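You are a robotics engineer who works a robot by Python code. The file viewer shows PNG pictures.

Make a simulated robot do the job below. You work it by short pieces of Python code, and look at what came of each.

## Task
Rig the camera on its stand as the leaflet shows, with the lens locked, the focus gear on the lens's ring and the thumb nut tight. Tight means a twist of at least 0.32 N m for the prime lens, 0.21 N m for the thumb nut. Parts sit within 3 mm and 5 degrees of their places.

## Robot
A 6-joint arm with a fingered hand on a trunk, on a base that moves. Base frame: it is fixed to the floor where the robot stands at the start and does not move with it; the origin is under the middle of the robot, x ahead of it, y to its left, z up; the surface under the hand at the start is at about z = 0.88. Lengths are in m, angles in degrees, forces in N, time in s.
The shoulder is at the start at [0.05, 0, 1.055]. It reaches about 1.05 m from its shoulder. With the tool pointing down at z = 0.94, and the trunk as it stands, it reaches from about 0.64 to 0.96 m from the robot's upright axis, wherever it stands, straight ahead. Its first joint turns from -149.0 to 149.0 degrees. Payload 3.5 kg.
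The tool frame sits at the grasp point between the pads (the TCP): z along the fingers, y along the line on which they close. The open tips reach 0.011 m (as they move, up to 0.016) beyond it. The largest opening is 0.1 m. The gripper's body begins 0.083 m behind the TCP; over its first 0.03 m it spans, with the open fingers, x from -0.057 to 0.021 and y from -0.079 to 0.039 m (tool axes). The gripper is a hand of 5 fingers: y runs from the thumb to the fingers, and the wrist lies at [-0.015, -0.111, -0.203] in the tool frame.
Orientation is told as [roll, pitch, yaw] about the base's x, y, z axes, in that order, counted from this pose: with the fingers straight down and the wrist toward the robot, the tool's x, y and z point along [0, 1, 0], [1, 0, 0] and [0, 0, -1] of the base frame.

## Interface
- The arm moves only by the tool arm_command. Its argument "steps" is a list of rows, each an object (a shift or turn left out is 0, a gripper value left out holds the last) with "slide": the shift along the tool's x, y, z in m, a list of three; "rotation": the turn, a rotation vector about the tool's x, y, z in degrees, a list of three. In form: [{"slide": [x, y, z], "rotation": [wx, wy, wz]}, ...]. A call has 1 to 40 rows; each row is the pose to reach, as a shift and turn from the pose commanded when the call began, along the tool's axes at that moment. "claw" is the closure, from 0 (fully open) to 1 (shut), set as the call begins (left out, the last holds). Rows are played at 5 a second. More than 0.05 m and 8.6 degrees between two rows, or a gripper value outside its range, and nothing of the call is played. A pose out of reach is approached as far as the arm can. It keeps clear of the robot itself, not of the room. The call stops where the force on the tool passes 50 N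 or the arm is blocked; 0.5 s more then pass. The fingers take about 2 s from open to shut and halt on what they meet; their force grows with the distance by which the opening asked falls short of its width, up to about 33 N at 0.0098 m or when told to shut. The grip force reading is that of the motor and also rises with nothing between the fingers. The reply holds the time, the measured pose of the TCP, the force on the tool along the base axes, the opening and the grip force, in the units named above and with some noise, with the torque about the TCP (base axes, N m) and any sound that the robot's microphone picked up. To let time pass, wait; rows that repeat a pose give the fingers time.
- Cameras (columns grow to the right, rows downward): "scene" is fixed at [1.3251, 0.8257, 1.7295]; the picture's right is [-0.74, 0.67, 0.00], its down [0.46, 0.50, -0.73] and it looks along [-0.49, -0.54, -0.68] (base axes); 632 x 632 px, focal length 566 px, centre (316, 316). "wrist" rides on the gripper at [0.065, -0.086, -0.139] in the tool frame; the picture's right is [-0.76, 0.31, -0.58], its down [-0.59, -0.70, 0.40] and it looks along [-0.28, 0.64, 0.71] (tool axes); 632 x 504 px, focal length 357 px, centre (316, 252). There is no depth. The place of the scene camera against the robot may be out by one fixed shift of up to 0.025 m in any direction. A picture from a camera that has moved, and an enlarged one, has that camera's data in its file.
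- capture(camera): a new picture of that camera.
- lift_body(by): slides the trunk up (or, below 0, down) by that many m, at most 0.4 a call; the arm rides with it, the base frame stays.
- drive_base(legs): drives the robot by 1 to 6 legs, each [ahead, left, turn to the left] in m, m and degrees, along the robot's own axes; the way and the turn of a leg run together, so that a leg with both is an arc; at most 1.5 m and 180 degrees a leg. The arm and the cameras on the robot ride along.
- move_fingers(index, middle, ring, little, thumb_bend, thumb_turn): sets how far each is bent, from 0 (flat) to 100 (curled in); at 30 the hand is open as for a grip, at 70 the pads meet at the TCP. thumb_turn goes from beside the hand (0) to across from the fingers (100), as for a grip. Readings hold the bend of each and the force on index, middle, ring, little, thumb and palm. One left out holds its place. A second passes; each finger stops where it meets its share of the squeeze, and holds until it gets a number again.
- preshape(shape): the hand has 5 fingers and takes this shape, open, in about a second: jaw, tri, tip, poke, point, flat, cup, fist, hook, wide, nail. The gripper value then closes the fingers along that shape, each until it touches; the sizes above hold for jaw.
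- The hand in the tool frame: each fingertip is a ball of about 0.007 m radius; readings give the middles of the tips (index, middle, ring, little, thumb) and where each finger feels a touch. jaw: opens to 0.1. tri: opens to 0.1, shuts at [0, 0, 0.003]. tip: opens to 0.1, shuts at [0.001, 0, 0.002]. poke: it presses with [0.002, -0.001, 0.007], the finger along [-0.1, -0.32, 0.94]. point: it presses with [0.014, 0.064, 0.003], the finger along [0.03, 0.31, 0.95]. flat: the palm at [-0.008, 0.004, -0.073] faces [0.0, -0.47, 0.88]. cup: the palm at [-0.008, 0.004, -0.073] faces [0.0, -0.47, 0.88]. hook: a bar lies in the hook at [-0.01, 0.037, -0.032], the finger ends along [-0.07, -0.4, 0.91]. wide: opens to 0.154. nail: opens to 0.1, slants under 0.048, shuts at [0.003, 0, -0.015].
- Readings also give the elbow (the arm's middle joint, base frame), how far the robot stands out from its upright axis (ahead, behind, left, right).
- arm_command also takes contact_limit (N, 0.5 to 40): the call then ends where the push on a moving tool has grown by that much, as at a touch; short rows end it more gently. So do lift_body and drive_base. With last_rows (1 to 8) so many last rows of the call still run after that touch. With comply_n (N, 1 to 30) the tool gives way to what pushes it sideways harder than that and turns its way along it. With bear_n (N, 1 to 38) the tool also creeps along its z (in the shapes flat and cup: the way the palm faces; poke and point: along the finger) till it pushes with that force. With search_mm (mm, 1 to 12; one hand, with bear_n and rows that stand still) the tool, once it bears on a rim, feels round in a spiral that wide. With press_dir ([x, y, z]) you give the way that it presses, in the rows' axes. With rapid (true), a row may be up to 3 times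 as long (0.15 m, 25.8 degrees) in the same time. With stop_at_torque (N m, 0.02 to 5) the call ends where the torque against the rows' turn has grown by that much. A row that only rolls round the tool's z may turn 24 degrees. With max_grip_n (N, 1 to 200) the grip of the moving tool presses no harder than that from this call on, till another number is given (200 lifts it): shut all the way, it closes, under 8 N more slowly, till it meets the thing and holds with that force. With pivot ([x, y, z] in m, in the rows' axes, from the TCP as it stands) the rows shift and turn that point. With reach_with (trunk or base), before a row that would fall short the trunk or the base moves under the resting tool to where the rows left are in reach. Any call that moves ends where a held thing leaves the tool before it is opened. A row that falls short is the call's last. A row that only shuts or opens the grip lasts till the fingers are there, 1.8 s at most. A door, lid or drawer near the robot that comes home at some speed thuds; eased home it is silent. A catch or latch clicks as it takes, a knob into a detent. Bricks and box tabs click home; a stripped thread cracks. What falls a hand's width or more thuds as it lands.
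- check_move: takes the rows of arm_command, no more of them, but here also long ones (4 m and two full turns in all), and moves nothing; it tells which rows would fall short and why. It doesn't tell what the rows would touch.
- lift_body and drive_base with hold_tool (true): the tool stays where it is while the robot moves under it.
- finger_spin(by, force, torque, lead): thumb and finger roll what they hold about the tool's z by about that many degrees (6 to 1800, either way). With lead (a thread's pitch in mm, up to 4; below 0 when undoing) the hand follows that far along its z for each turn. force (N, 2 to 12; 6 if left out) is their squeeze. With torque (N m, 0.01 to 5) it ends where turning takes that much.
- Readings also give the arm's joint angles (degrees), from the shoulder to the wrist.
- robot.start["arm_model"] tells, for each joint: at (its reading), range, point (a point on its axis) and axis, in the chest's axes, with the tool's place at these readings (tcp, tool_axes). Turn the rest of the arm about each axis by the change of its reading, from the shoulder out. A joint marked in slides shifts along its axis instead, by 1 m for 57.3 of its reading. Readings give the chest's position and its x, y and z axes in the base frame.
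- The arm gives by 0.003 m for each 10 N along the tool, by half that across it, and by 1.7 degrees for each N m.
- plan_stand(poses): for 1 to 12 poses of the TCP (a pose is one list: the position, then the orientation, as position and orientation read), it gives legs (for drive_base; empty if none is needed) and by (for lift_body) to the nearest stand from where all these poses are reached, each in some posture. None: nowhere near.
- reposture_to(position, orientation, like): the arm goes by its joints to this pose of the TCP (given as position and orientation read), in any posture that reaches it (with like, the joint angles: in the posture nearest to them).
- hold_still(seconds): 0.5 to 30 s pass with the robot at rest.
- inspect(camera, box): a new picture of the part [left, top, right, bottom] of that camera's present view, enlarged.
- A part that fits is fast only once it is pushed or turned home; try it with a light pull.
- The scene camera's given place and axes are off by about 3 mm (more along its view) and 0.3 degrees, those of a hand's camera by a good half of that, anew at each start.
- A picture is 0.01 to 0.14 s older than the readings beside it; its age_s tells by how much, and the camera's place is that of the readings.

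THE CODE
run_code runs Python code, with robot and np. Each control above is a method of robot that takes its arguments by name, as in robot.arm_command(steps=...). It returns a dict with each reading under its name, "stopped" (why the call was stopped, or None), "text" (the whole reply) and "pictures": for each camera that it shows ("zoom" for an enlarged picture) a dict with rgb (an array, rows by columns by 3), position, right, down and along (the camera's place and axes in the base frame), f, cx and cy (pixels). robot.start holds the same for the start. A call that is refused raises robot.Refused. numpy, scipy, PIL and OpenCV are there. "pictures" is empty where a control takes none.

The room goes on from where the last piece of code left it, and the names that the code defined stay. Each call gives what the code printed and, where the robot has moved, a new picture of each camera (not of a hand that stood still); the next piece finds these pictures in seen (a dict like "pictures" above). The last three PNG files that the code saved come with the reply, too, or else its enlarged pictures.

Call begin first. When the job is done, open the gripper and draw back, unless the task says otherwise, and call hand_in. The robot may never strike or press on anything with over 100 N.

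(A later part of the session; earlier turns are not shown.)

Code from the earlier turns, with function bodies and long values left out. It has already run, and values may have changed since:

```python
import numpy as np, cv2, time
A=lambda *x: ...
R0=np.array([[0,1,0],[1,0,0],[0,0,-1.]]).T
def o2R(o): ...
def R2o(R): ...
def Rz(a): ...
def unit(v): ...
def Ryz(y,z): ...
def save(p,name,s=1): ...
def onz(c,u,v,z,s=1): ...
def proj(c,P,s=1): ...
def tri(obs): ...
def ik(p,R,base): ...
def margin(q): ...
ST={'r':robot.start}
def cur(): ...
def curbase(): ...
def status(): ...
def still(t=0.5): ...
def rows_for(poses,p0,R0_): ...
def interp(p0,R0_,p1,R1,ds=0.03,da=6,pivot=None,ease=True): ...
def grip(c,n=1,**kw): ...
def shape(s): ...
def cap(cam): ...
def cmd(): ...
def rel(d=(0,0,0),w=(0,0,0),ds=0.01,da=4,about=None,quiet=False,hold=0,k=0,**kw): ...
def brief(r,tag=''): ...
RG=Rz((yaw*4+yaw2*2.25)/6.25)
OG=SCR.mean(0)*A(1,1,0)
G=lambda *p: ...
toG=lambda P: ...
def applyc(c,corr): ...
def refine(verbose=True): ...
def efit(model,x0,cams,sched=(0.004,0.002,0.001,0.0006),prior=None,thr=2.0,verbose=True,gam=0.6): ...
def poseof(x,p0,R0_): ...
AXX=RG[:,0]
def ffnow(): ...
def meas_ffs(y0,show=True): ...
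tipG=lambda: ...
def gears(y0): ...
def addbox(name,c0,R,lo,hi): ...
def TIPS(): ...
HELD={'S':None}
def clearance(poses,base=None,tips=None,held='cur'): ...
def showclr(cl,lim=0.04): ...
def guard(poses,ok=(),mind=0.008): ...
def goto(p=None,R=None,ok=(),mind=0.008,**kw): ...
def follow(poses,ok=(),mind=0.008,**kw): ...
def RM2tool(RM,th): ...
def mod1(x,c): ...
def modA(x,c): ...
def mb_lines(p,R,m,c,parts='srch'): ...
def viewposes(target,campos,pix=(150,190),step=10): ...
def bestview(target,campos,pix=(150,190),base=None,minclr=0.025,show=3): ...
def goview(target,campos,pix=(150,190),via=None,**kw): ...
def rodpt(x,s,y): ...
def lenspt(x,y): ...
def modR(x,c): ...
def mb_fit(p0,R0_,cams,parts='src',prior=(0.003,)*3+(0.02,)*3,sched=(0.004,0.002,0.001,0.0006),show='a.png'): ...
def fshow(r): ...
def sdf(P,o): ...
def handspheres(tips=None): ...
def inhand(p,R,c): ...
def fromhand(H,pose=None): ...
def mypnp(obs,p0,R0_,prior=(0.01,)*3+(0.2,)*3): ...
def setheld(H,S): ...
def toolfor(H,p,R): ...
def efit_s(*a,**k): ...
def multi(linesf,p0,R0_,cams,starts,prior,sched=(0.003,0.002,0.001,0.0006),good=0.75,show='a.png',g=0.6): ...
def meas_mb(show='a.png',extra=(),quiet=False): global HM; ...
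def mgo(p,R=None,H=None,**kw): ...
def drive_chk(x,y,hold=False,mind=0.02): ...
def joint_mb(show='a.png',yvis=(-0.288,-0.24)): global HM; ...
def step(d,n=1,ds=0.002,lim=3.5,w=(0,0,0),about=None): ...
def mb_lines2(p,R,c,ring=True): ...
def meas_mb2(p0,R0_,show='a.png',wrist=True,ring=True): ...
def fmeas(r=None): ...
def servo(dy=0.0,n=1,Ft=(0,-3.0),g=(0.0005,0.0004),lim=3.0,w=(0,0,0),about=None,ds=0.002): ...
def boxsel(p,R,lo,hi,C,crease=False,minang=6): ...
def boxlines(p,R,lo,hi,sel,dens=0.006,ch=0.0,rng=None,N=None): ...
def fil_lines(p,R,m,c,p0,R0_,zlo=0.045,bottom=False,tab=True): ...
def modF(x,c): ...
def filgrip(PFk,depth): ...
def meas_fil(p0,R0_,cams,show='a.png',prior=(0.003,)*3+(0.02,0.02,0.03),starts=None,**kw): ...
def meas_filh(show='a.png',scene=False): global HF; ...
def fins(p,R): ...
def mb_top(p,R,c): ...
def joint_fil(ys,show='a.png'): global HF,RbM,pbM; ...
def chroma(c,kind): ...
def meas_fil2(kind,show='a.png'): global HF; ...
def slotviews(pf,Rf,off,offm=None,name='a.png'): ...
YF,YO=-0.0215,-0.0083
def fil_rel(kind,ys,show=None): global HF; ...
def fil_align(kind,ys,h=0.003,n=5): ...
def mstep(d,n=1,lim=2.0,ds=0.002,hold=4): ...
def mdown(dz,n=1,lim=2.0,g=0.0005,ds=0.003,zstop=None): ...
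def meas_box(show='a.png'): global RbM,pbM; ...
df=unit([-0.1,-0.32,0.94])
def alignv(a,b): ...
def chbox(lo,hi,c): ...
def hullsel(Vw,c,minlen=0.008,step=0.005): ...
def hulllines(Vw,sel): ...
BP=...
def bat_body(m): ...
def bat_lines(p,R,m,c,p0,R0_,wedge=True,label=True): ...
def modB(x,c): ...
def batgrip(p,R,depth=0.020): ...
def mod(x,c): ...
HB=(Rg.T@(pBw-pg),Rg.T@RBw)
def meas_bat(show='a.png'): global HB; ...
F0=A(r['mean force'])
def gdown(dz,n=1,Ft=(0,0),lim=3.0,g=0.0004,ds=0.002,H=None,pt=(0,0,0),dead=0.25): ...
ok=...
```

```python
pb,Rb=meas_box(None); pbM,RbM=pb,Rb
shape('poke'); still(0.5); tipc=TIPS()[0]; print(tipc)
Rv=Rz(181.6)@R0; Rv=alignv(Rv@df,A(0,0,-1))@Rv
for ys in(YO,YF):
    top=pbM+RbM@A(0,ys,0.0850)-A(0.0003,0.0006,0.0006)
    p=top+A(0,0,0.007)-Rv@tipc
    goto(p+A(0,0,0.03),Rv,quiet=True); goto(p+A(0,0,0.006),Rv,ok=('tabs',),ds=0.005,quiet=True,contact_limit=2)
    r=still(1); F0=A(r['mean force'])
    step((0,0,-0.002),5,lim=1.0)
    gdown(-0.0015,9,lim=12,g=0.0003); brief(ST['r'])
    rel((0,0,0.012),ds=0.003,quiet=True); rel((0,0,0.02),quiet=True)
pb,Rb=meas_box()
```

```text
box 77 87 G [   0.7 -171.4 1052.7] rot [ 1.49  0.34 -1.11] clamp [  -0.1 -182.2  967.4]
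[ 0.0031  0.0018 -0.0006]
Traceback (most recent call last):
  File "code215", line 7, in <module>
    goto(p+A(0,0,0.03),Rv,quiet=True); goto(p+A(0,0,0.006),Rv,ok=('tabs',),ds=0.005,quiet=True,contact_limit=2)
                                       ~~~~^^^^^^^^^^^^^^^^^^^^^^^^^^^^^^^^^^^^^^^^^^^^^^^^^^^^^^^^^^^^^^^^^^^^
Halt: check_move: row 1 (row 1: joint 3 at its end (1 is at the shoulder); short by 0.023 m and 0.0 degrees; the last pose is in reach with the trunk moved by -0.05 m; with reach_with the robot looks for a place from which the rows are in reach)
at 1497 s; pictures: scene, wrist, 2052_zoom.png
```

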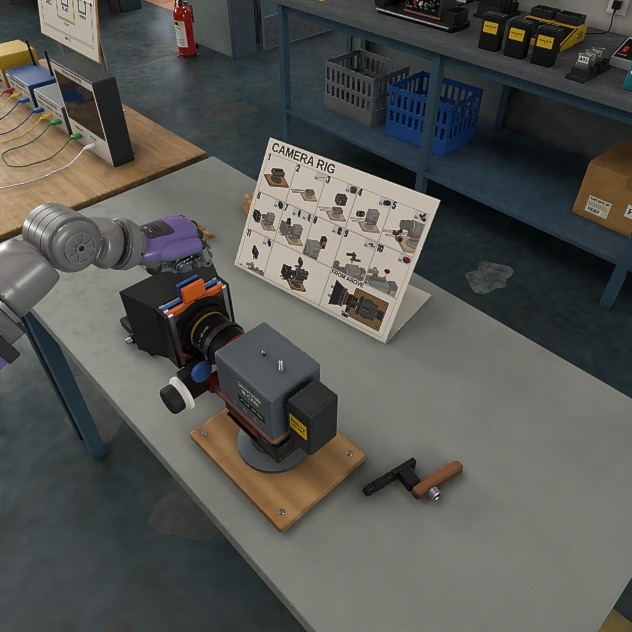

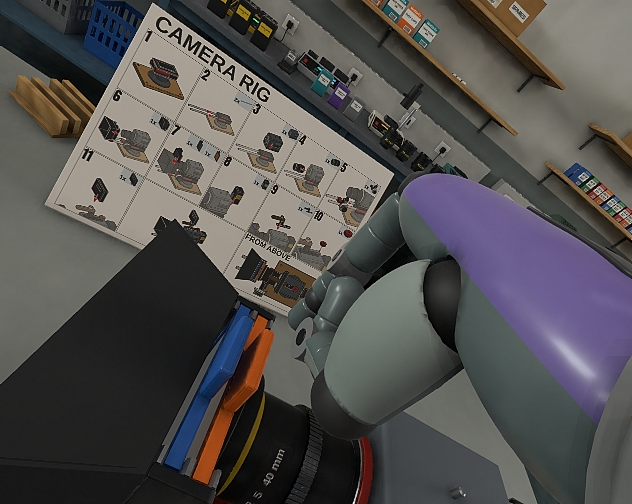

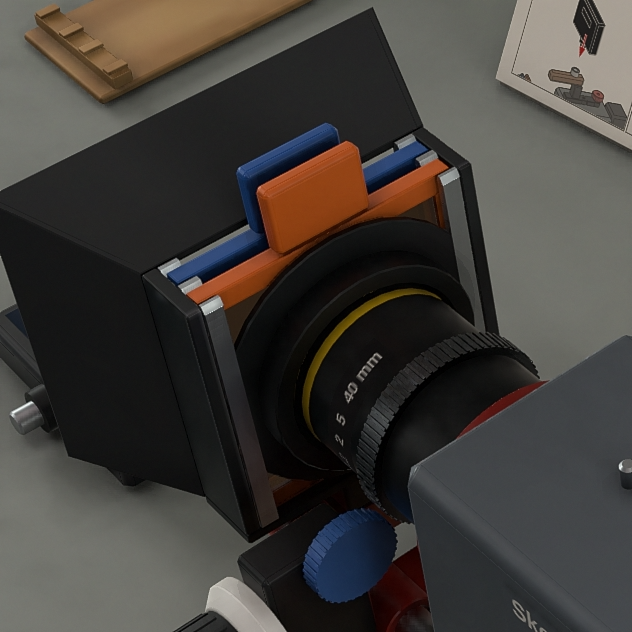

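```python
print(toG(cur()[0])); status()
rel((-0.01,0,0.04),quiet=True); drive_chk(1.79,0.25)
for ys in(YO,YF):
    top=pbM+RbM@A(0,ys,0.0850)-A(0.0003,0.0006,0.0006)
    tipc=TIPS()[0]; p=top+A(0,0,0.007)-Rv@tipc
    goto(p+A(0,0,0.03),Rv,quiet=True); goto(p+A(0,0,0.006),Rv,ok=('tabs',),ds=0.005,quiet=True,contact_limit=2)
    r=still(1); F0=A(r['mean force'])
    step((0,0,-0.002),5,lim=1.0)
    gdown(-0.0015,9,lim=12,g=0.0003); brief(ST['r'])
    rel((0,0,0.012),ds=0.003,quiet=True); rel((0,0,0.02),quiet=True)
pb,Rb=meas_box()
```

```text
[ 0.0009 -0.1797  1.1739]
q [-9.9, 104.3, 0.0, 0.2, -3.3, -48.9, 10.4] base [  1.6894   0.3021 179.3      1.2099] ff [0.1, 0.0, 0.0, 0.0, 0.0, 0.0] bend [72.0, 91.0, 94.0, 95.0, 100.0, 100.0] poke
  drive clr {}
drive t=1500.2 p=[1.1012, 0.1355, 1.2131] o=[5.6, -18.1, -179.2] F=[0.6, 0.0, 0.3] T=[0.0, 0.0, -0.01] w=0.0 g=0.1 
  base [  1.7895   0.2482 179.5      1.2112]
  G [   1.4 -179.9 1147. ] dF [-0.1  0.   0. ] T [-0.   -0.03 -0.01]  []
  G [   1.9 -179.8 1144.2] dF [ 0.2  0.1 -0.2] T [-0.01 -0.01  0.  ]  []
  G [   2.4 -178.7 1144.8] dF [-0.1  0.2  2.8] T [-0.01  0.05  0.03]  []
  G [   2.5 -178.8 1144.7] dF [-0.1  0.2  4.3] T [-0.01  0.04  0.01]  []
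  G [   2.6 -178.7 1144.6] dF [-0.8 -0.   8.7] T [0.01 0.04 0.  ]  []
  G [   2.8 -178.7 1144.5] dF [-1.7 -0.1 11.1] T [-0.02  0.08  0.04]  []
  G [   2.7 -179.  1144.5] dF [-2.   0.6 15.6] T [-0.02  0.1  -0.02]  []
 t=1513.8 p=[1.0106, 0.1885, 1.1445] o=[6.2, -19.2, -179.4] F=[-1.94, 0.5, 15.54] T=[-0.02, 0.1, -0.02] w=0.0 g=0.1 touch: [[-0.0005, 0.004, 0.0073], -, -, -, -]
  G [   2.1 -191.4 1146.2] dF [ 0.3 -0.1 -0.2] T [-0.01 -0.01 -0.02]  []
  G [   1.7 -191.9 1144.6] dF [-0.  -0.1  0.1] T [0.02 0.01 0.01]  []
  G [   1.5 -192.  1144.2] dF [-0.3 -0.1  3.2] T [-0.01  0.03  0.  ]  []
  G [   0.9 -192.8 1143.9] dF [-1.2 -0.1  6.1] T [-0.02  0.02 -0.03]  []
  G [   0.9 -192.9 1143.4] dF [-1.1  0.   8.1] T [-0.02  0.04  0.03]  []
  G [   2.1 -193.2 1142.9] dF [-1.5 -0.  10.5] T [-0.08  0.    0.  ]  []
  G [   2.1 -192.7 1142.8] dF [-0.5 -0.3 12.8] T [-0.05  0.08 -0.01]  []
 t=1527.8 p=[1.0104, 0.1748, 1.1428] o=[6.6, -18.9, -179.5] F=[-0.51, -0.3, 12.78] T=[-0.05, 0.08, -0.01] w=0.0 g=0.1 touch: [[0.0021, 0.004, 0.0058], -, -, -, -]
  box 73 87 G [   0.6 -171.5 1052.7] rot [ 1.45  0.34 -1.17] clamp [  -0.2 -182.4  967.4]
at 1530 s; pictures: scene, wrist, a.png
```

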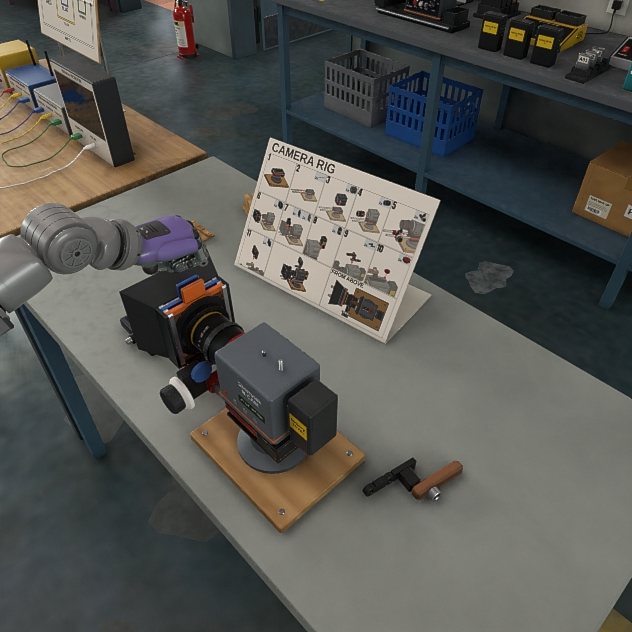

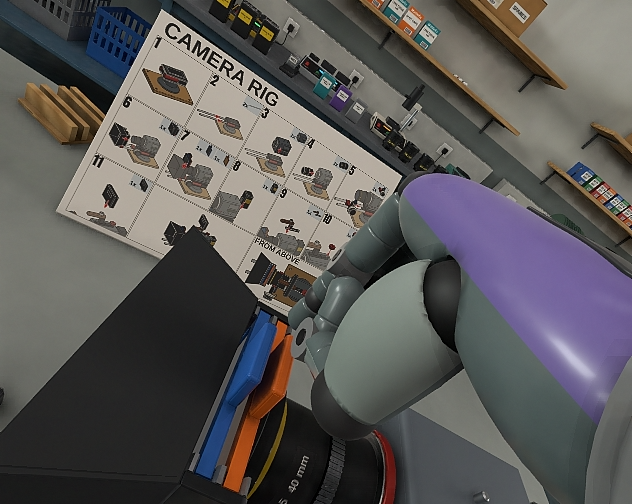

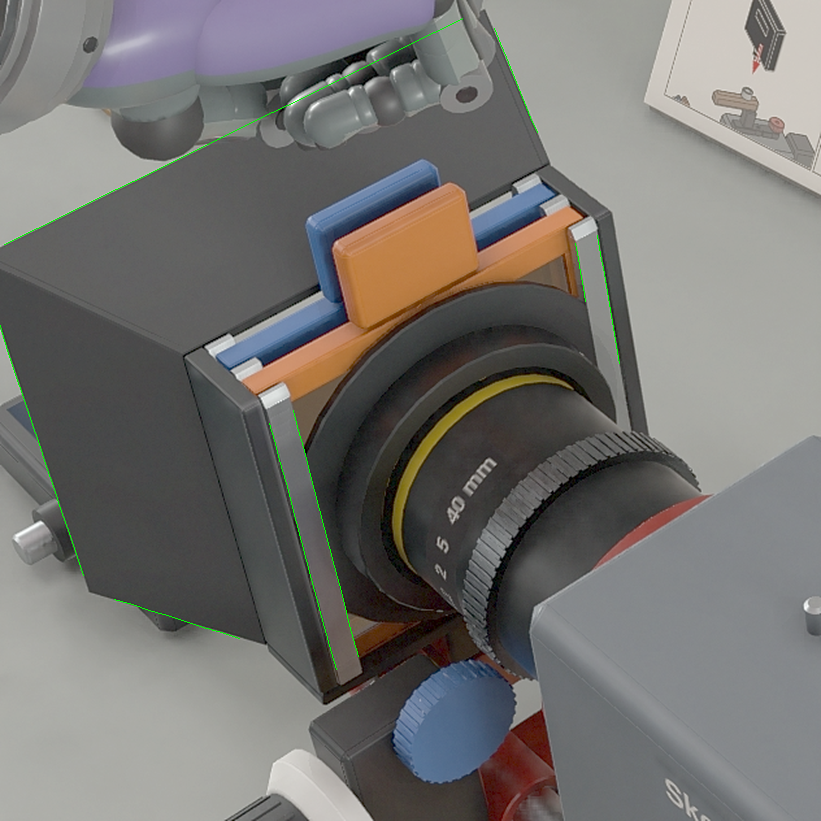

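```python
import inspect as _insp
print(status())
c=look('scene',A([0.88,0.56,0.89]),0.25,'h_scene.png')
```

```text
q [-4.1, 101.3, 0.0, 5.4, 3.8, -45.5, 2.9] base [  1.7893   0.2484 179.5      1.2112] ff [0.1, 0.0, 0.0, 0.0, 0.0, 0.1] bend [72.0, 91.0, 94.0, 95.0, 100.0, 100.0] poke
None
at 1530 s; pictures: h_scene.png
```

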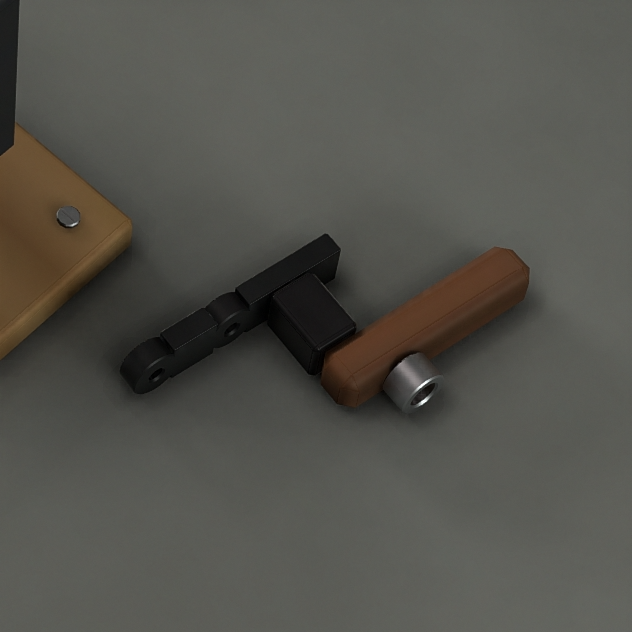

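```python
import os, glob
print(sorted(glob.glob('*.png'), key=os.path.getmtime)[:80])
c=cap('scene'); save(c['rgb'],'sc.png')
print(os.getcwd())
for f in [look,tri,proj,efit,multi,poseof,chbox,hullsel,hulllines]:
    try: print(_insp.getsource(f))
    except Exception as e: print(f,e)
```

```text
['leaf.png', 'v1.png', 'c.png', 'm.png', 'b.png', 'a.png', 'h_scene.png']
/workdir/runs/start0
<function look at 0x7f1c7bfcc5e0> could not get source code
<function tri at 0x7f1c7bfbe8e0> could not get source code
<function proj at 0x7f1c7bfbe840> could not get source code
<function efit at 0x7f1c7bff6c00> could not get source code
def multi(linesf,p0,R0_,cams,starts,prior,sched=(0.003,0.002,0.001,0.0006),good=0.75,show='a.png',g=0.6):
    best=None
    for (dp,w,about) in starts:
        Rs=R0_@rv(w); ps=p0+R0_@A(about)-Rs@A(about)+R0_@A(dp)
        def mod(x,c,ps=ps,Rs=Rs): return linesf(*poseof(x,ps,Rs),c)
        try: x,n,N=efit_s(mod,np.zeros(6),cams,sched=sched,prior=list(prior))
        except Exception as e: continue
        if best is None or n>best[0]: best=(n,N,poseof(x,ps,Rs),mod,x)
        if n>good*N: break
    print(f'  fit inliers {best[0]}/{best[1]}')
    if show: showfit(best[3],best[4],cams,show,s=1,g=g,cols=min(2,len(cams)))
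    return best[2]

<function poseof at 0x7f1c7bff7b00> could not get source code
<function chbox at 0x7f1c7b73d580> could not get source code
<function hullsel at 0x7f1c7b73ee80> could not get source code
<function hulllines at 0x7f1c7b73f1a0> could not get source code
at 1530 s; pictures: sc.png
```

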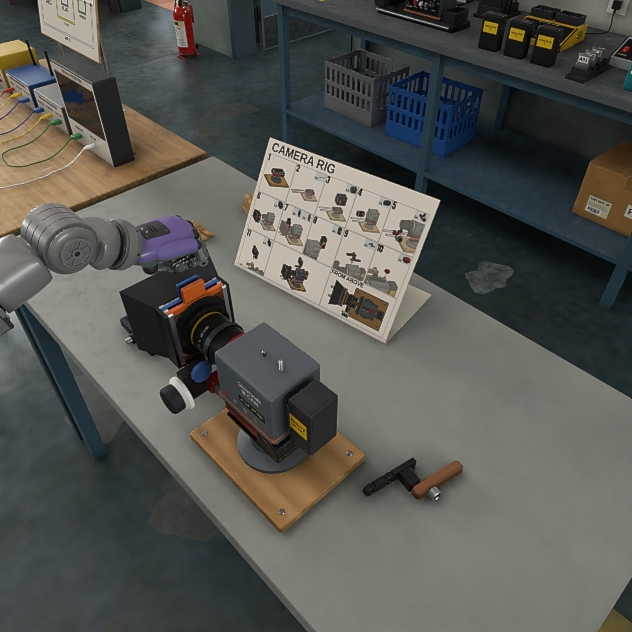

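View /workdir/runs/start0/leaf.png

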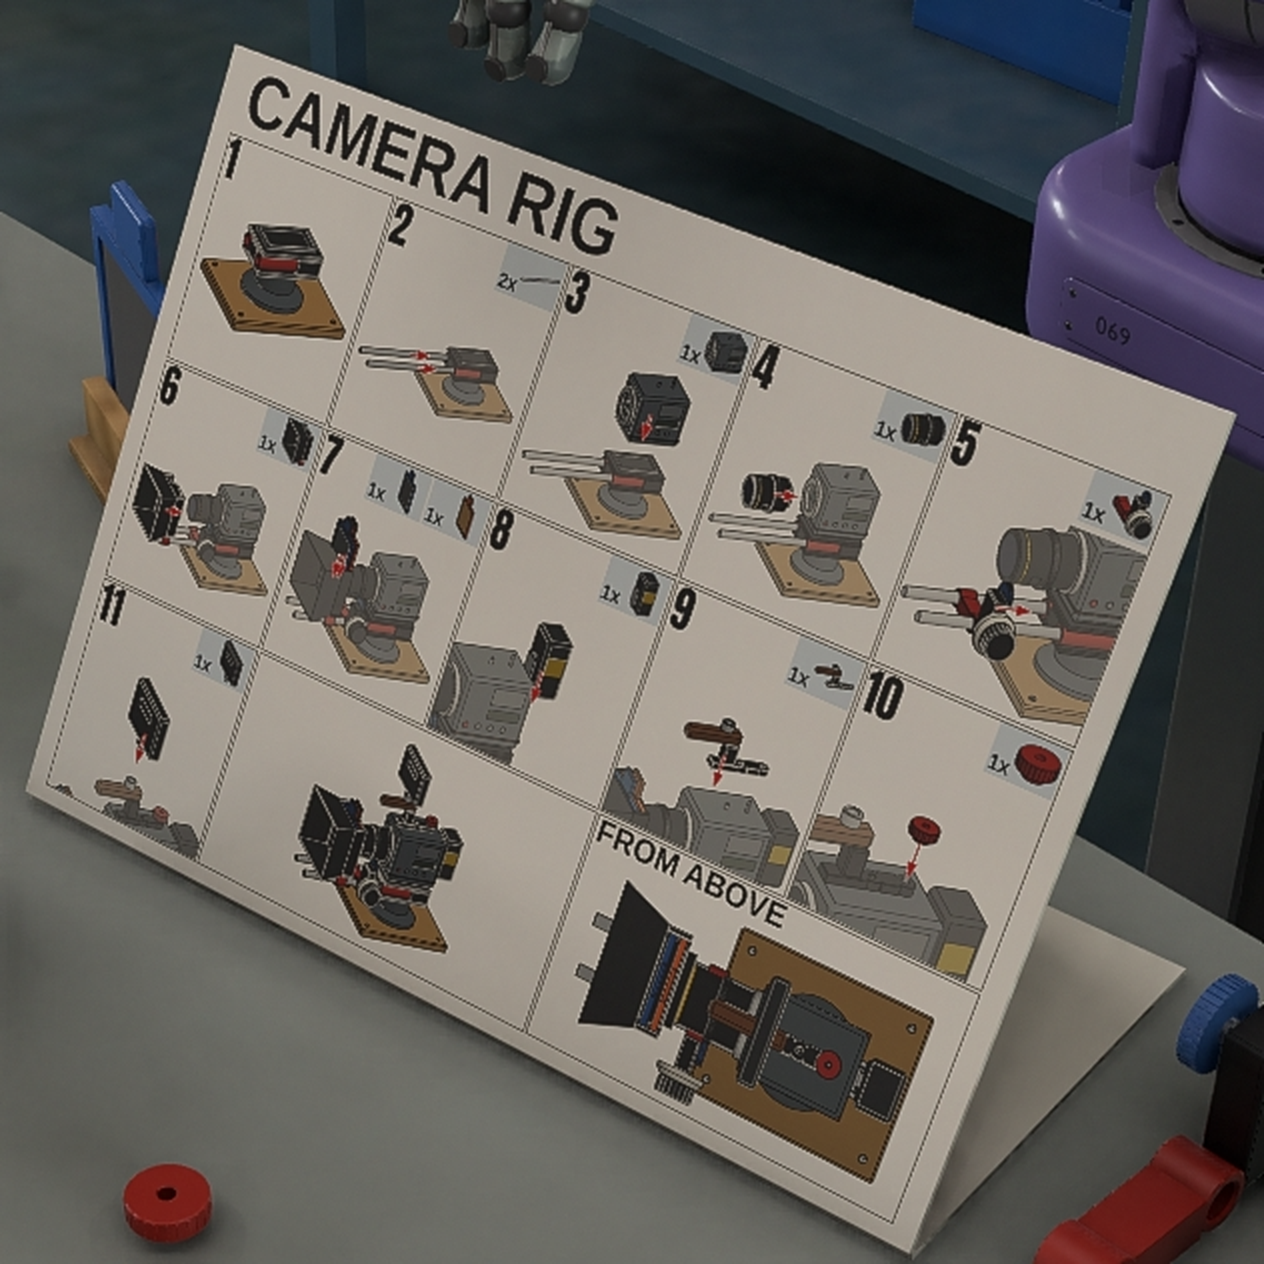

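```python
import subprocess
print([(j.get('name'),j['range']) for j in robot.start['arm_model']['joints']] if 'joints' in robot.start['arm_model'] else robot.start['arm_model'])
print(ST['r']['trunk travel left (down, up)'],ST['r']['stands out'])
z=look('scene',A([0.88,0.56,0.89]),0.25)
mute()
for uv in [(157,378),(232,331),(423,394),(330,234),(500,247),(527,275),(345,405)]:
    print(uv,onz(z,*uv,0.891).round(4),onz(z,*uv,0.901).round(4))
tipsJ=A([[0.009,0.022,0.003],[-0.009,0.022,0.003],[-0.028,0.0,-0.04],[-0.043,0,-0.045],[0,-0.022,0.003]])
def scan(p,R,xs,ys,zs,tips=None,skip=(),top=8,minm=3):
    out=[]
    for x in xs:
        for y in ys:
            for zc in zs:
                b=A(x,y,180,zc)
                try: qs=ik(p,R,b)
                except Exception: continue
                if not len(qs): continue
                q=max(qs,key=margin); m=margin(q)
                if m<minm: continue
                cl=clearance([(p,R)],b,tips); cl={k:v for k,v in cl.items() if k not in skip}
                out.append((min(m,20)+1000*min(0.03,min(v[0] for v in cl.values())),b,q,m,cl))
    out.sort(key=lambda o:-o[0])
    for o in out[:top]: print('  ',o[1],o[2].round(0),round(o[3],1),showclr(o[4]))
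    if not out: print('   none')
zH=unit((0.45,0.89,0))
for nm,sg in(('A',1),('B',-1)):
    print('pick',nm); scan(A(0.84,0.585,0.893),Ryz(sg*zH,(0,0,-1)),np.arange(1.45,1.85,0.05),np.arange(0.3,0.95,0.1),(1.21,),tipsJ,('table','handle'),4)
    print('place',nm); scan(G(0,-0.088,1.155),Ryz((0,0,sg),-AXX),np.arange(1.45,1.89,0.06),np.arange(-0.5,0.9,0.1),(0.95,1.08,1.21),tipsJ,(),4)
```

```text
{'at': [-11.72, 130.44, 0.0, 6.95, -7.03, -93.99, 8.91], 'range': [[-147.0, 147.0], [38.0, 138.0], [0.0, 0.0], [0.0, 19.0], [-164.0, 164.0], [-115.0, 115.0], [-172.0, 172.0]], 'point': [[0.0495, -0.0008, -0.1297], [0.0494, -0.0009, 0.0003], [0.3176, 0.0545, 0.234], [0.4228, 0.0762, 0.3257], [0.4228, 0.0762, 0.3257], [0.4973, 0.0916, 0.3906], [0.5365, 0.0917, 0.3387]], 'axis': [[0.0005, 0.0009, -1.0], [0.2031, -0.9792, -0.0008], [0.0, 0.0, 0.0], [0.7449, 0.154, 0.6491], [0.7449, 0.154, 0.6491], [0.1237, -0.988, 0.0924], [0.6022, 0.0008, -0.7984]], 'slides': [False, False, False, True, False, False, False], 'tcp': [0.6086, 0.1068, 0.1878], 'tool_axes': [[-0.0001, 1.0, 0.0009], [1.0, 0.0001, 0.0004], [0.0004, 0.0009, -1.0]]}
[-0.706, 0.004] [0.814, 0.34, 0.31, 0.31]
(157, 378) [0.9471 0.5369 0.891 ] [0.9516 0.5404 0.901 ]
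(232, 331) [0.9104 0.5427 0.891 ] [0.9154 0.5461 0.901 ]
(423, 394) [0.8759 0.6105 0.891 ] [0.8813 0.6131 0.901 ]
(330, 234) [0.8481 0.5396 0.891 ] [0.8538 0.543  0.901 ]
(500, 247) [0.8015 0.5899 0.891 ] [0.8079 0.5928 0.901 ]
(527, 275) [0.8039 0.6052 0.891 ] [0.8102 0.6079 0.901 ]
(345, 405) [0.9017 0.5933 0.891 ] [0.9068 0.5961 0.901 ]
pick A
   [  1.45   0.8  180.     1.21] [ -28.   80.    0.   12.  -22. -111.  143.] 4.3 {'battery': (12, 'arm')}
   [  1.5    0.8  180.     1.21] [ -26.   81.    0.   14.  -23. -111.  141.] 4.4 {'battery': (6, 'arm')}
   [  1.55   0.8  180.     1.21] [ -25.   82.    0.   17.  -23. -110.  139.] 4.6 {'battery': (1, 'arm'), 'body': (37, 'arm')}
   [  1.45   0.7  180.     1.21] [ -20.   80.    0.   10.  -25. -107.  136.] 7.9 {'battery': (-8, 'arm'), 'body': (27, 'arm')}
place A
   [  1.45  -0.3  180.     0.95] [ 72.  98.   0.   9. 126. -72. -93.] 36.1 {'body': (10, 'finger4'), 'ff': (17, 'cam'), 'mount': (21, 'finger4'), 'lens': (29, 'finger4'), 'gear': (30, 'finger4')}
   [  1.45  -0.3  180.     1.08] [  72.   87.    0.    9.  129.  -79. -103.] 34.7 {'body': (10, 'finger4'), 'ff': (17, 'cam'), 'mount': (21, 'finger4'), 'lens': (29, 'finger4'), 'gear': (30, 'finger4')}
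   [  1.45  -0.3  180.     1.21] [  72.   75.    0.   10.  130.  -86. -111.] 28.6 {'body': (10, 'finger4'), 'ff': (17, 'cam'), 'mount': (21, 'finger4'), 'lens': (29, 'finger4'), 'gear': (30, 'finger4')}
   [  1.51  -0.3  180.     0.95] [ 67.  98.   0.  10. 127. -68. -96.] 35.2 {'body': (10, 'finger4'), 'ff': (17, 'cam'), 'mount': (21, 'finger4'), 'lens': (29, 'finger4'), 'gear': (30, 'finger4')}
pick B
   [  1.45   0.4  180.     1.21] [ 29.  79.   0.   7.  37. -83. -98.] 29.7 {}
   [  1.45   0.5  180.     1.21] [ 20.  78.   0.   5.  38. -77. -92.] 20.4 {}
   [  1.45   0.9  180.     1.21] [-22.  79.   0.   5.  30. -53. -54.] 21.8 {}
   [  1.5    0.4  180.     1.21] [ 27.  80.   0.  10.  37. -82. -96.] 33.0 {}
place B
   [  1.45  -0.4  180.     1.08] [ 74. 105.   0.  14.  51. -88. 110.] 20.6 {'body': (6, 'finger0'), 'mount': (21, 'finger0'), 'gear': (27, 'finger1'), 'stage': (28, 'finger3'), 'lens': (29, 'finger1')}
   [  1.45  -0.4  180.     1.21] [ 74.  95.   0.  13.  52. -81. 102.] 25.7 {'body': (6, 'finger0'), 'mount': (21, 'finger0'), 'gear': (27, 'finger1'), 'stage': (28, 'finger3'), 'lens': (29, 'finger1')}
   [  1.45  -0.3  180.     0.95] [ 71. 118.   0.  11.  50. -94. 122.] 20.3 {'body': (6, 'finger0'), 'mount': (21, 'finger0'), 'gear': (27, 'finger1'), 'stage': (28, 'finger3'), 'lens': (29, 'finger1')}
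   [  1.45  -0.3  180.     1.08] [ 71. 107.   0.   9.  50. -87. 114.] 27.5 {'body': (6, 'finger0'), 'mount': (21, 'finger0'), 'gear': (27, 'finger1'), 'stage': (28, 'finger3'), 'lens': (29, 'finger1')}
at 1530 s; pictures: m.png
```

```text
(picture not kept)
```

```python
zH=unit((0.156,0.988,0))
print('pick B'); scan(A(0.835,0.592,0.893),Ryz(-zH,(0,0,-1)),np.arange(1.45,1.85,0.05),np.arange(0.3,0.8,0.1),(1.21,),tipsJ,('table','handle'),14)
print('place B')
for y in np.arange(-0.4,0.75,0.1):
    scan(G(0,-0.092,1.155),Ryz((0,0,-1),-AXX),np.arange(1.45,1.89,0.06),[y],(1.08,1.21),tipsJ,('body','mount','gear','lens','stage'),2,minm=-20)
```

```text
pick B
   [  1.45   0.4  180.     1.21] [  28.   80.    0.   10.   35.  -93. -112.] 21.8 {'battery': (39, 'arm')}
   [  1.45   0.5  180.     1.21] [  20.   79.    0.    7.   36.  -88. -105.] 27.2 {}
   [  1.45   0.6  180.     1.21] [ 10.  79.   0.   6.  37. -82. -98.] 23.7 {}
   [  1.45   0.7  180.     1.21] [  0.  79.   0.   5.  38. -76. -90.] 21.6 {}
   [  1.5    0.4  180.     1.21] [  26.   81.    0.   12.   35.  -93. -110.] 22.4 {}
   [  1.5    0.5  180.     1.21] [  18.   80.    0.   10.   36.  -88. -104.] 27.4 {}
   [  1.5    0.6  180.     1.21] [ 10.  80.   0.   9.  37. -82. -97.] 32.9 {}
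   [  1.5    0.7  180.     1.21] [  0.  79.   0.   8.  38. -76. -90.] 32.9 {}
   [  1.55   0.5  180.     1.21] [  17.   81.    0.   13.   37.  -87. -102.] 24.9 {}
   [  1.55   0.6  180.     1.21] [  9.  80.   0.  11.  37. -82. -96.] 30.0 {}
   [  1.55   0.7  180.     1.21] [  0.  80.   0.  11.  38. -77. -89.] 31.9 {}
   [  1.6    0.7  180.     1.21] [  0.  81.   0.  14.  38. -78. -89.] 20.6 {}
   [  1.6    0.6  180.     1.21] [  8.  81.   0.  14.  37. -82. -95.] 18.9 {}
   [  1.55   0.4  180.     1.21] [  25.   81.    0.   15.   35.  -92. -108.] 16.8 {}
place B
   [  1.45  -0.4  180.     1.08] [ 74. 105.   0.  14.  51. -88. 111.] 21.5 {}
   [  1.45  -0.4  180.     1.21] [ 74.  95.   0.  12.  52. -81. 102.] 26.6 {}
   [  1.45  -0.3  180.     1.08] [ 71. 107.   0.   8.  50. -87. 114.] 27.5 {}
   [  1.45  -0.3  180.     1.21] [ 71.  95.   0.   7.  51. -80. 105.] 27.6 {}
   [  1.57  -0.2  180.     1.08] [ 56. 108.   0.   6.  44. -78. 125.] 25.4 {}
   [  1.63  -0.2  180.     1.08] [ 51. 107.   0.   8.  42. -74. 127.] 30.7 {}
   [  1.69  -0.1  180.     1.08] [ 40. 108.   0.   7.  35. -68. 137.] 26.5 {}
   [  1.69  -0.1  180.     1.21] [ 40.  96.   0.   5.  39. -58. 128.] 20.3 {}
   [  1.75  -0.   180.     1.08] [ 28. 108.   0.   6.  27. -62. 147.] 24.5 {}
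   [  1.81  -0.   180.     1.08] [ 26. 107.   0.   9.  25. -60. 149.] 22.7 {}
   [  1.81   0.1  180.     1.21] [ 17.  96.   0.   6.  21. -46. 154.] 18.0 {}
   [  1.87   0.1  180.     1.21] [ 15.  95.   0.   9.  19. -45. 156.] 16.2 {}
   [  1.75   0.2  180.     1.21] [  8.  96.   0.   1.  11. -44. 167.] 4.4 {}
   [  1.81   0.2  180.     1.21] [  7.  96.   0.   4.  10. -43. 168.] 4.3 {}
   [  1.75   0.3  180.     1.21] [  -4.   96.    0.    1.   -3.  -44. -177.] -4.7 {}
   [  1.69   0.3  180.     1.08] [  -4.  113.    0.   -1.   -3.  -60. -177.] -5.0 {}
   [  1.81   0.4  180.     1.21] [ -14.   96.    0.    5.  -14.  -44. -163.] 9.3 {}
   [  1.87   0.4  180.     1.21] [ -12.   95.    0.    9.  -13.  -43. -164.] 7.7 {}
   [  1.81   0.5  180.     1.21] [ -23.   95.    0.    7.  -24.  -47. -150.] 21.8 {}
   [  1.87   0.5  180.     1.21] [ -21.   95.    0.   10.  -22.  -46. -153.] 19.4 {}
   [  1.69   0.6  180.     1.08] [ -38.  109.    0.    6.  -31.  -65. -142.] 22.1 {}
   [  1.75   0.6  180.     1.08] [ -34.  107.    0.    8.  -29.  -62. -145.] 27.4 {}
   [  1.63   0.7  180.     1.08] [ -49.  108.    0.    7.  -39.  -71. -132.] 27.7 {}
   [  1.63   0.7  180.     1.21] [ -49.   96.    0.    5.  -42.  -62. -123.] 21.6 {}
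at 1530 s; pictures: none, as the robot has not moved
```

```python
p,R=cmd()
goto(p+A(0.02,0,0.12),R,ok=('tabs','stage','mb'))
shape('tri'); grip(0.4)
RB=Ryz(-zH,(0,0,-1))
print(R2o(RB))
goto(A(1.0,0.17,1.30),o2R([0,0,235]))
print(status())
drive_chk(1.55,0.6)
print(status()); print(cur()[0])
```

```text
goto t=1531.8 p=[1.0282, 0.1749, 1.2877] o=[6.3, -18.4, -179.4] F=[-0.6, 1.2, 0.3] T=[0.0, -0.01, 0.01] w=0.0 g=0.0 
grip t=1534.4 p=[1.0281, 0.1749, 1.2874] o=[6.3, -18.4, -179.4] F=[0.02, 0.2, 0.15] T=[0.03, -0.02, 0.04] w=0.0607 g=0.0 
  ff [0.0, 0.1, 0.0, 0.0, 0.1, 0.0]
[  0.       0.     -98.9726]
goto t=1537.0 p=[0.9983, 0.1713, 1.2997] o=[0.1, -0.1, -125.1] F=[0.4, -0.1, 1.0] T=[-0.01, 0.01, 0.0] w=0.0608 g=0.0 
q [1.2, 113.1, 0.0, 15.4, 30.3, -90.4, -50.2] base [  1.7893   0.2484 179.5      1.2112] ff [0.0, 0.1, 0.0, 0.0, 0.1, 0.0] bend [46.0, 46.0, 94.0, 96.0, 45.0, 100.0] tri
None
  drive clr {}
drive t=1539.9 p=[0.7633, 0.5192, 1.2999] o=[0.1, -0.1, -125.2] F=[0.7, 0.4, -0.3] T=[0.05, -0.03, -0.01] w=0.0608 g=0.0 
  base [  1.553    0.5969 179.4      1.2112]
q [1.2, 113.1, 0.0, 15.4, 30.3, -90.3, -50.1] base [  1.553    0.5969 179.4      1.2112] ff [0.0, 0.1, 0.0, 0.0, 0.0, 0.0] bend [46.0, 46.0, 94.0, 96.0, 45.0, 100.0] tri
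None
[0.7633 0.5192 1.2999]
at 1540 s; pictures: scene, wrist
```

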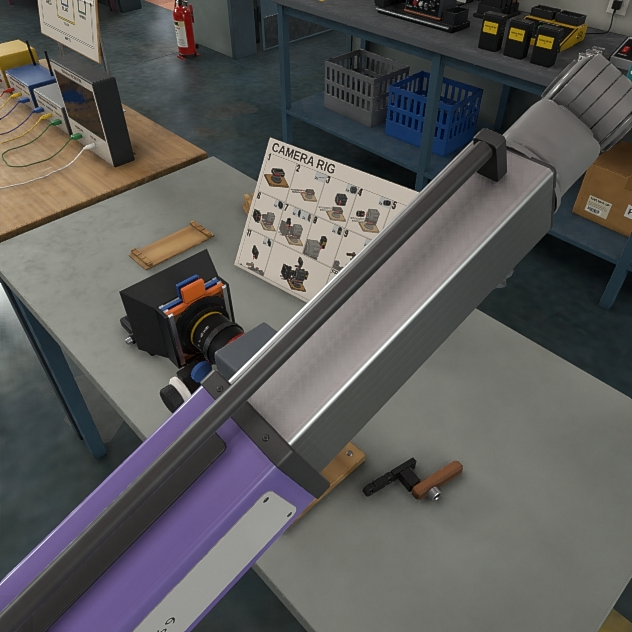

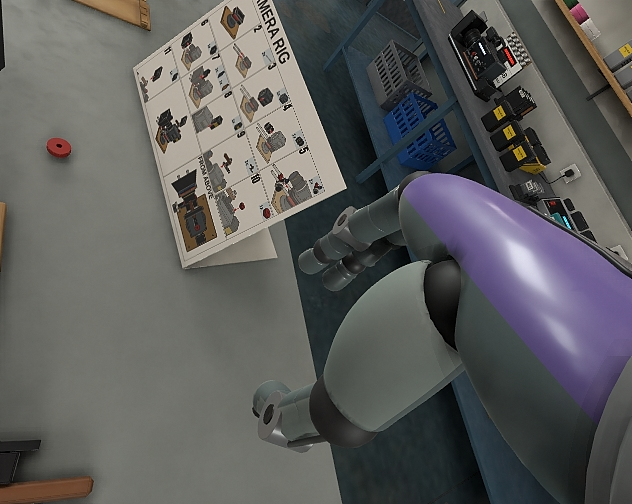

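```python
goto(A(0.835,0.60,0.98),RB); still(0.5)
HC=A(0.875,0.565,0.891)
h1=look('wrist',HC,0.19,'a.png',1.5); h1s=look('scene',HC,0.19,'b.png',1.5)
print(h1['position'],h1['rgb'].shape,h1s['rgb'].shape)
```

```text
Traceback (most recent call last):
  File "code227", line 1, in <module>
    goto(A(0.835,0.60,0.98),RB); still(0.5)
    ~~~~^^^^^^^^^^^^^^^^^^^^^^^
Halt: check_move: row 5, 6, 7, 8, 9, 10, 11, 12 (row 5: the arm would meet the robot's body; short by 0.017 m and 1.0 degrees; another posture of the arm reaches the last pose; with reach_with the robot looks for a place from which the rows are in reach)
at 1540 s; pictures: scene, wrist
```

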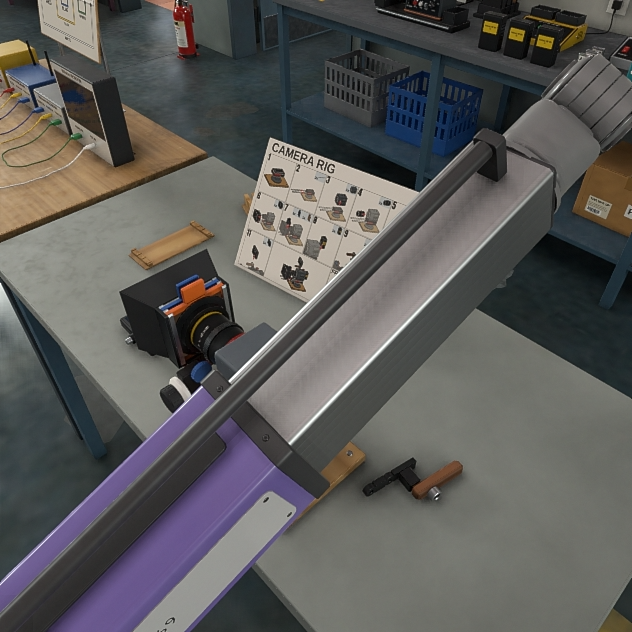

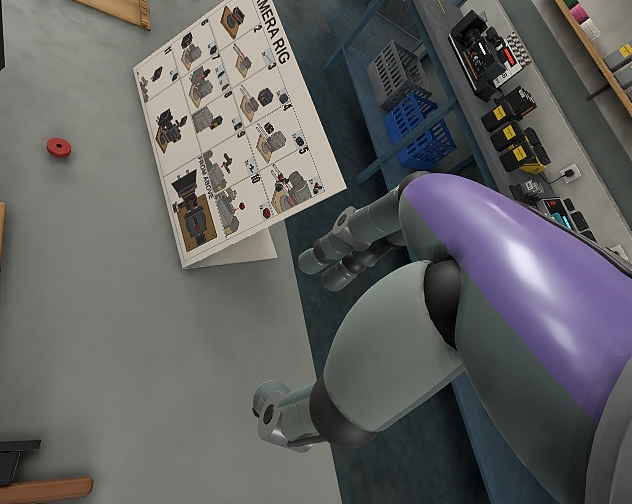

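```python
def chk(poses):
    p0,Rc=cmd(); out=[]; a=(p0,Rc)
    for p,R in poses: out+=interp(a[0],a[1],A(p),R,0.03,6,None,ease=False); a=(A(p),R)
    if len(out)>40: out=[out[int(i)] for i in np.linspace(0,len(out)-1,40)]
    r=robot.check_move(steps=rows_for(out,p0,Rc)); s=r.get('would fall short')
    if s:
        import re
        i=int(re.search(r'row (\d+)',str(s)).group(1))-1; p,R=out[i]; print('  first bad',p.round(3),R2o(R).round(0),[q.round(0) for q in ik(p,R,curbase())][:1],len(out))
    return s
R235=o2R([0,0,235])
print(chk([(A(0.835,0.60,1.0),R235),(A(0.835,0.60,0.98),RB),(A(0.835,0.592,0.893),RB)]))
print(chk([(A(0.835,0.60,0.893),R235),(A(0.835,0.592,0.893),RB)]))
print(ik(A(0.835,0.592,0.893),RB,curbase()))
print(robot.plan_stand(poses=[[0.835,0.592,0.893,0,0,-99.0],[0.835,0.592,0.98,0,0,-99.0]])['text'])
```

```text
None
None
[array([  8.4967,  80.3005,   0.    ,  11.6925,  37.3672, -82.3027, -96.0005]), array([   8.4967,   80.3005,    0.    ,   11.6925, -142.6328,   82.3027,   83.9995])]
legs: [[0.075, 0.0, 0.0]]
by: 0.0
at 1540 s; pictures: scene, wrist
```

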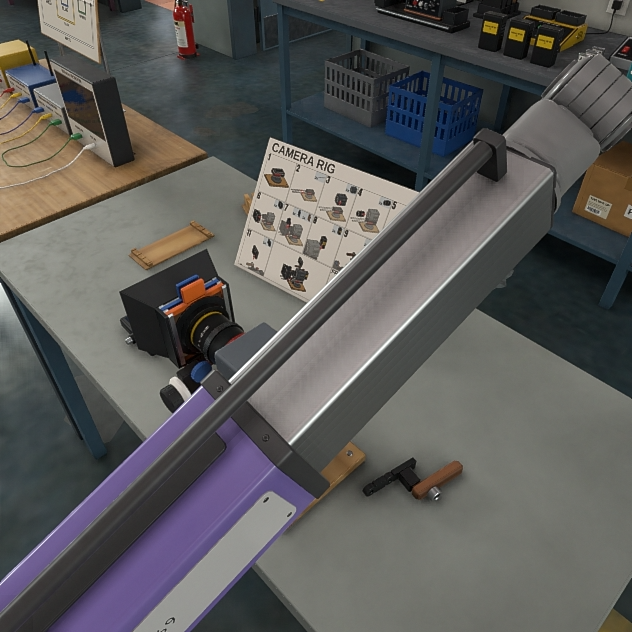

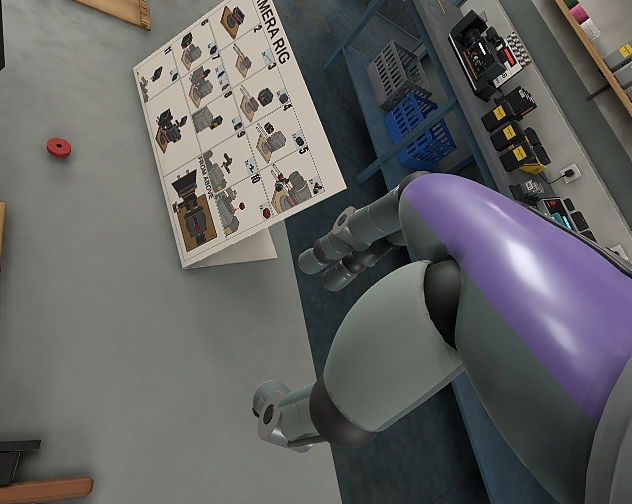

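```python
drive_chk(1.55,0.69)
goto(A(0.835,0.60,1.02),R235)
goto(A(0.835,0.60,0.97),RB); still(0.5); print(status())
HC=A(0.875,0.565,0.891)
h1=look('wrist',HC,0.19,'a.png',1.5); h1s=look('scene',HC,0.19,'b.png',1.5)
print(h1['position'],h1['rgb'].shape,h1s['rgb'].shape)
```

```text
drive clr {}
drive t=1541.4 p=[0.7595, 0.6114, 1.3009] o=[0.1, -0.1, -125.2] F=[-0.1, -0.4, -0.2] T=[0.01, 0.01, 0.0] w=0.0608 g=0.0 
  base [  1.5512   0.6881 179.5      1.2105]
goto t=1544.4 p=[0.835, 0.601, 1.0194] o=[0.1, -0.1, -125.2] F=[0.3, 0.5, -0.1] T=[0.0, 0.02, -0.03] w=0.0608 g=0.0 
goto t=1546.8 p=[0.8351, 0.6002, 0.9698] o=[-0.2, 0.2, -98.9] F=[-0.3, 0.4, 0.8] T=[0.0, 0.01, -0.01] w=0.0608 g=0.0 
q [1.3, 86.8, 0.0, 10.5, 36.8, -83.0, -86.3] base [  1.5512   0.6878 179.5      1.2105] ff [0.0, 0.1, 0.1, 0.0, 0.0, 0.0] bend [46.0, 46.0, 94.0, 96.0, 45.0, 100.0] tri
None
[0.916  0.6729 1.109 ] (504, 632, 3) (632, 632, 3)
at 1547 s; pictures: scene, wrist, a.png, b.png
```

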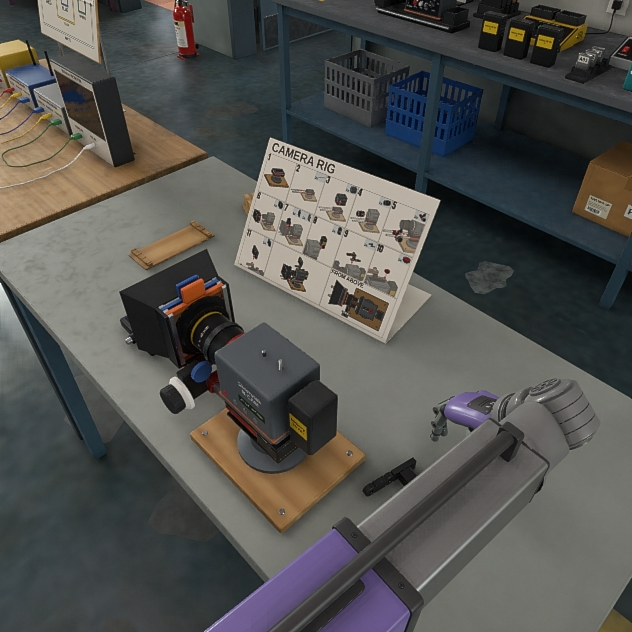

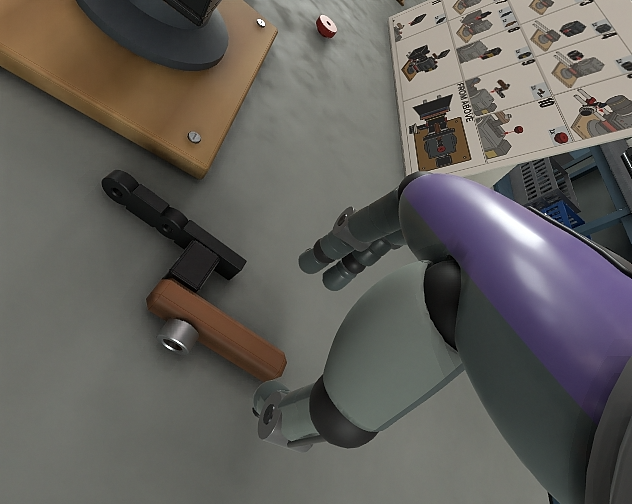

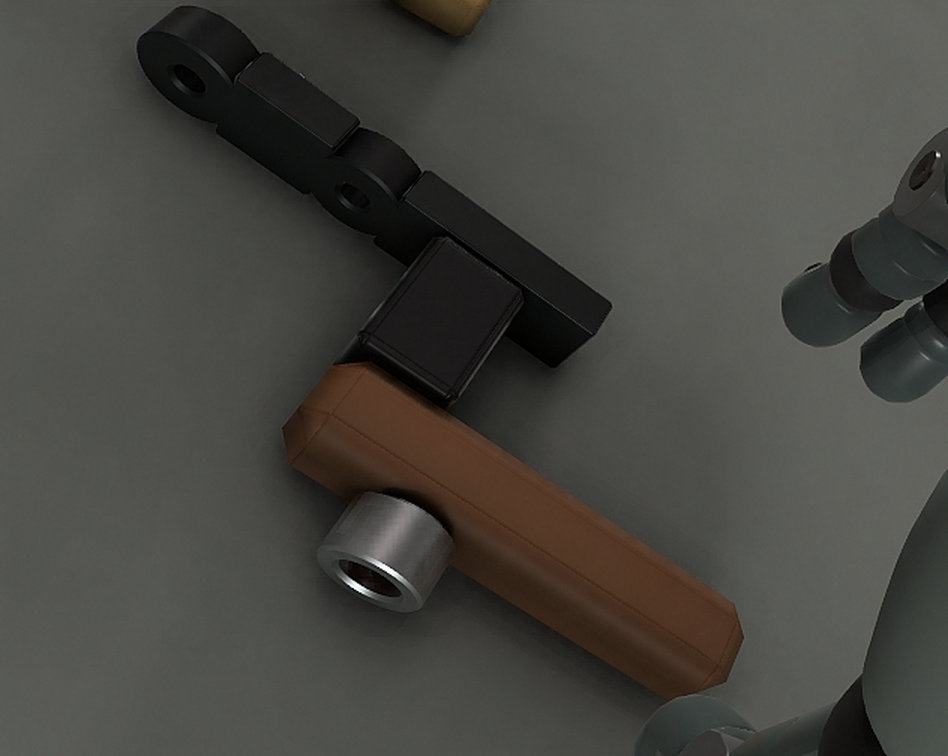

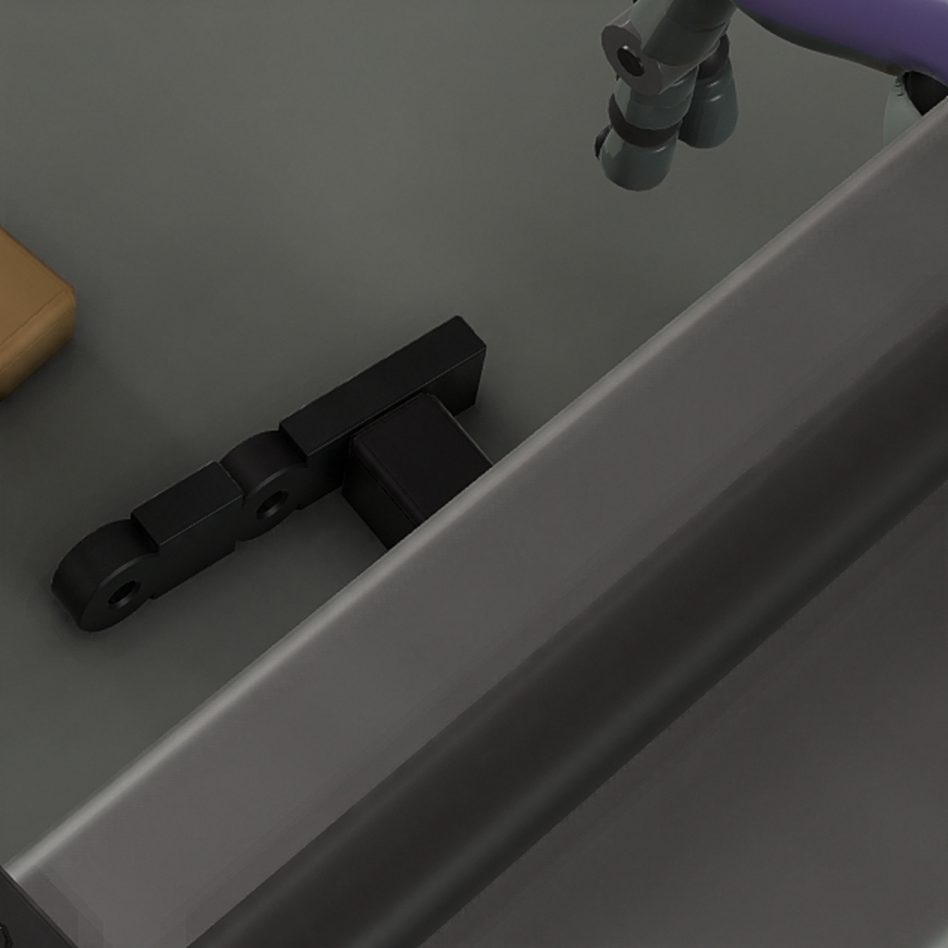

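```python
co=refine(); h1=applyc(h1,co)
goview(HC,A(0.88,0.575,1.12),pix=(170,200)); print(status()); h2=look('wrist',HC,0.20,'a.png',1.5); h2=applyc(h2,refine())
print(h2['position'])
```

```text
refine n 1 [-1.68  0.46 -0.54] [ 0.05  0.08 -0.08] res 0.7
goto t=1549.3 p=[0.7951, 0.5855, 0.9666] o=[-7.9, 31.9, -100.6] F=[-0.8, 0.7, 0.1] T=[-0.02, -0.02, -0.03] w=0.0608 g=0.0 
q [-10.4, 88.9, 0.0, 12.7, 2.6, -80.8, -74.2] base [  1.5512   0.6878 179.5      1.2109] ff [0.0, 0.1, 0.0, 0.1, 0.1, 0.0] bend [46.0, 46.0, 94.0, 96.0, 45.0, 100.0] tri
None
[0.8827 0.5734 1.1207]
at 1550 s; pictures: scene, wrist, a.png
```

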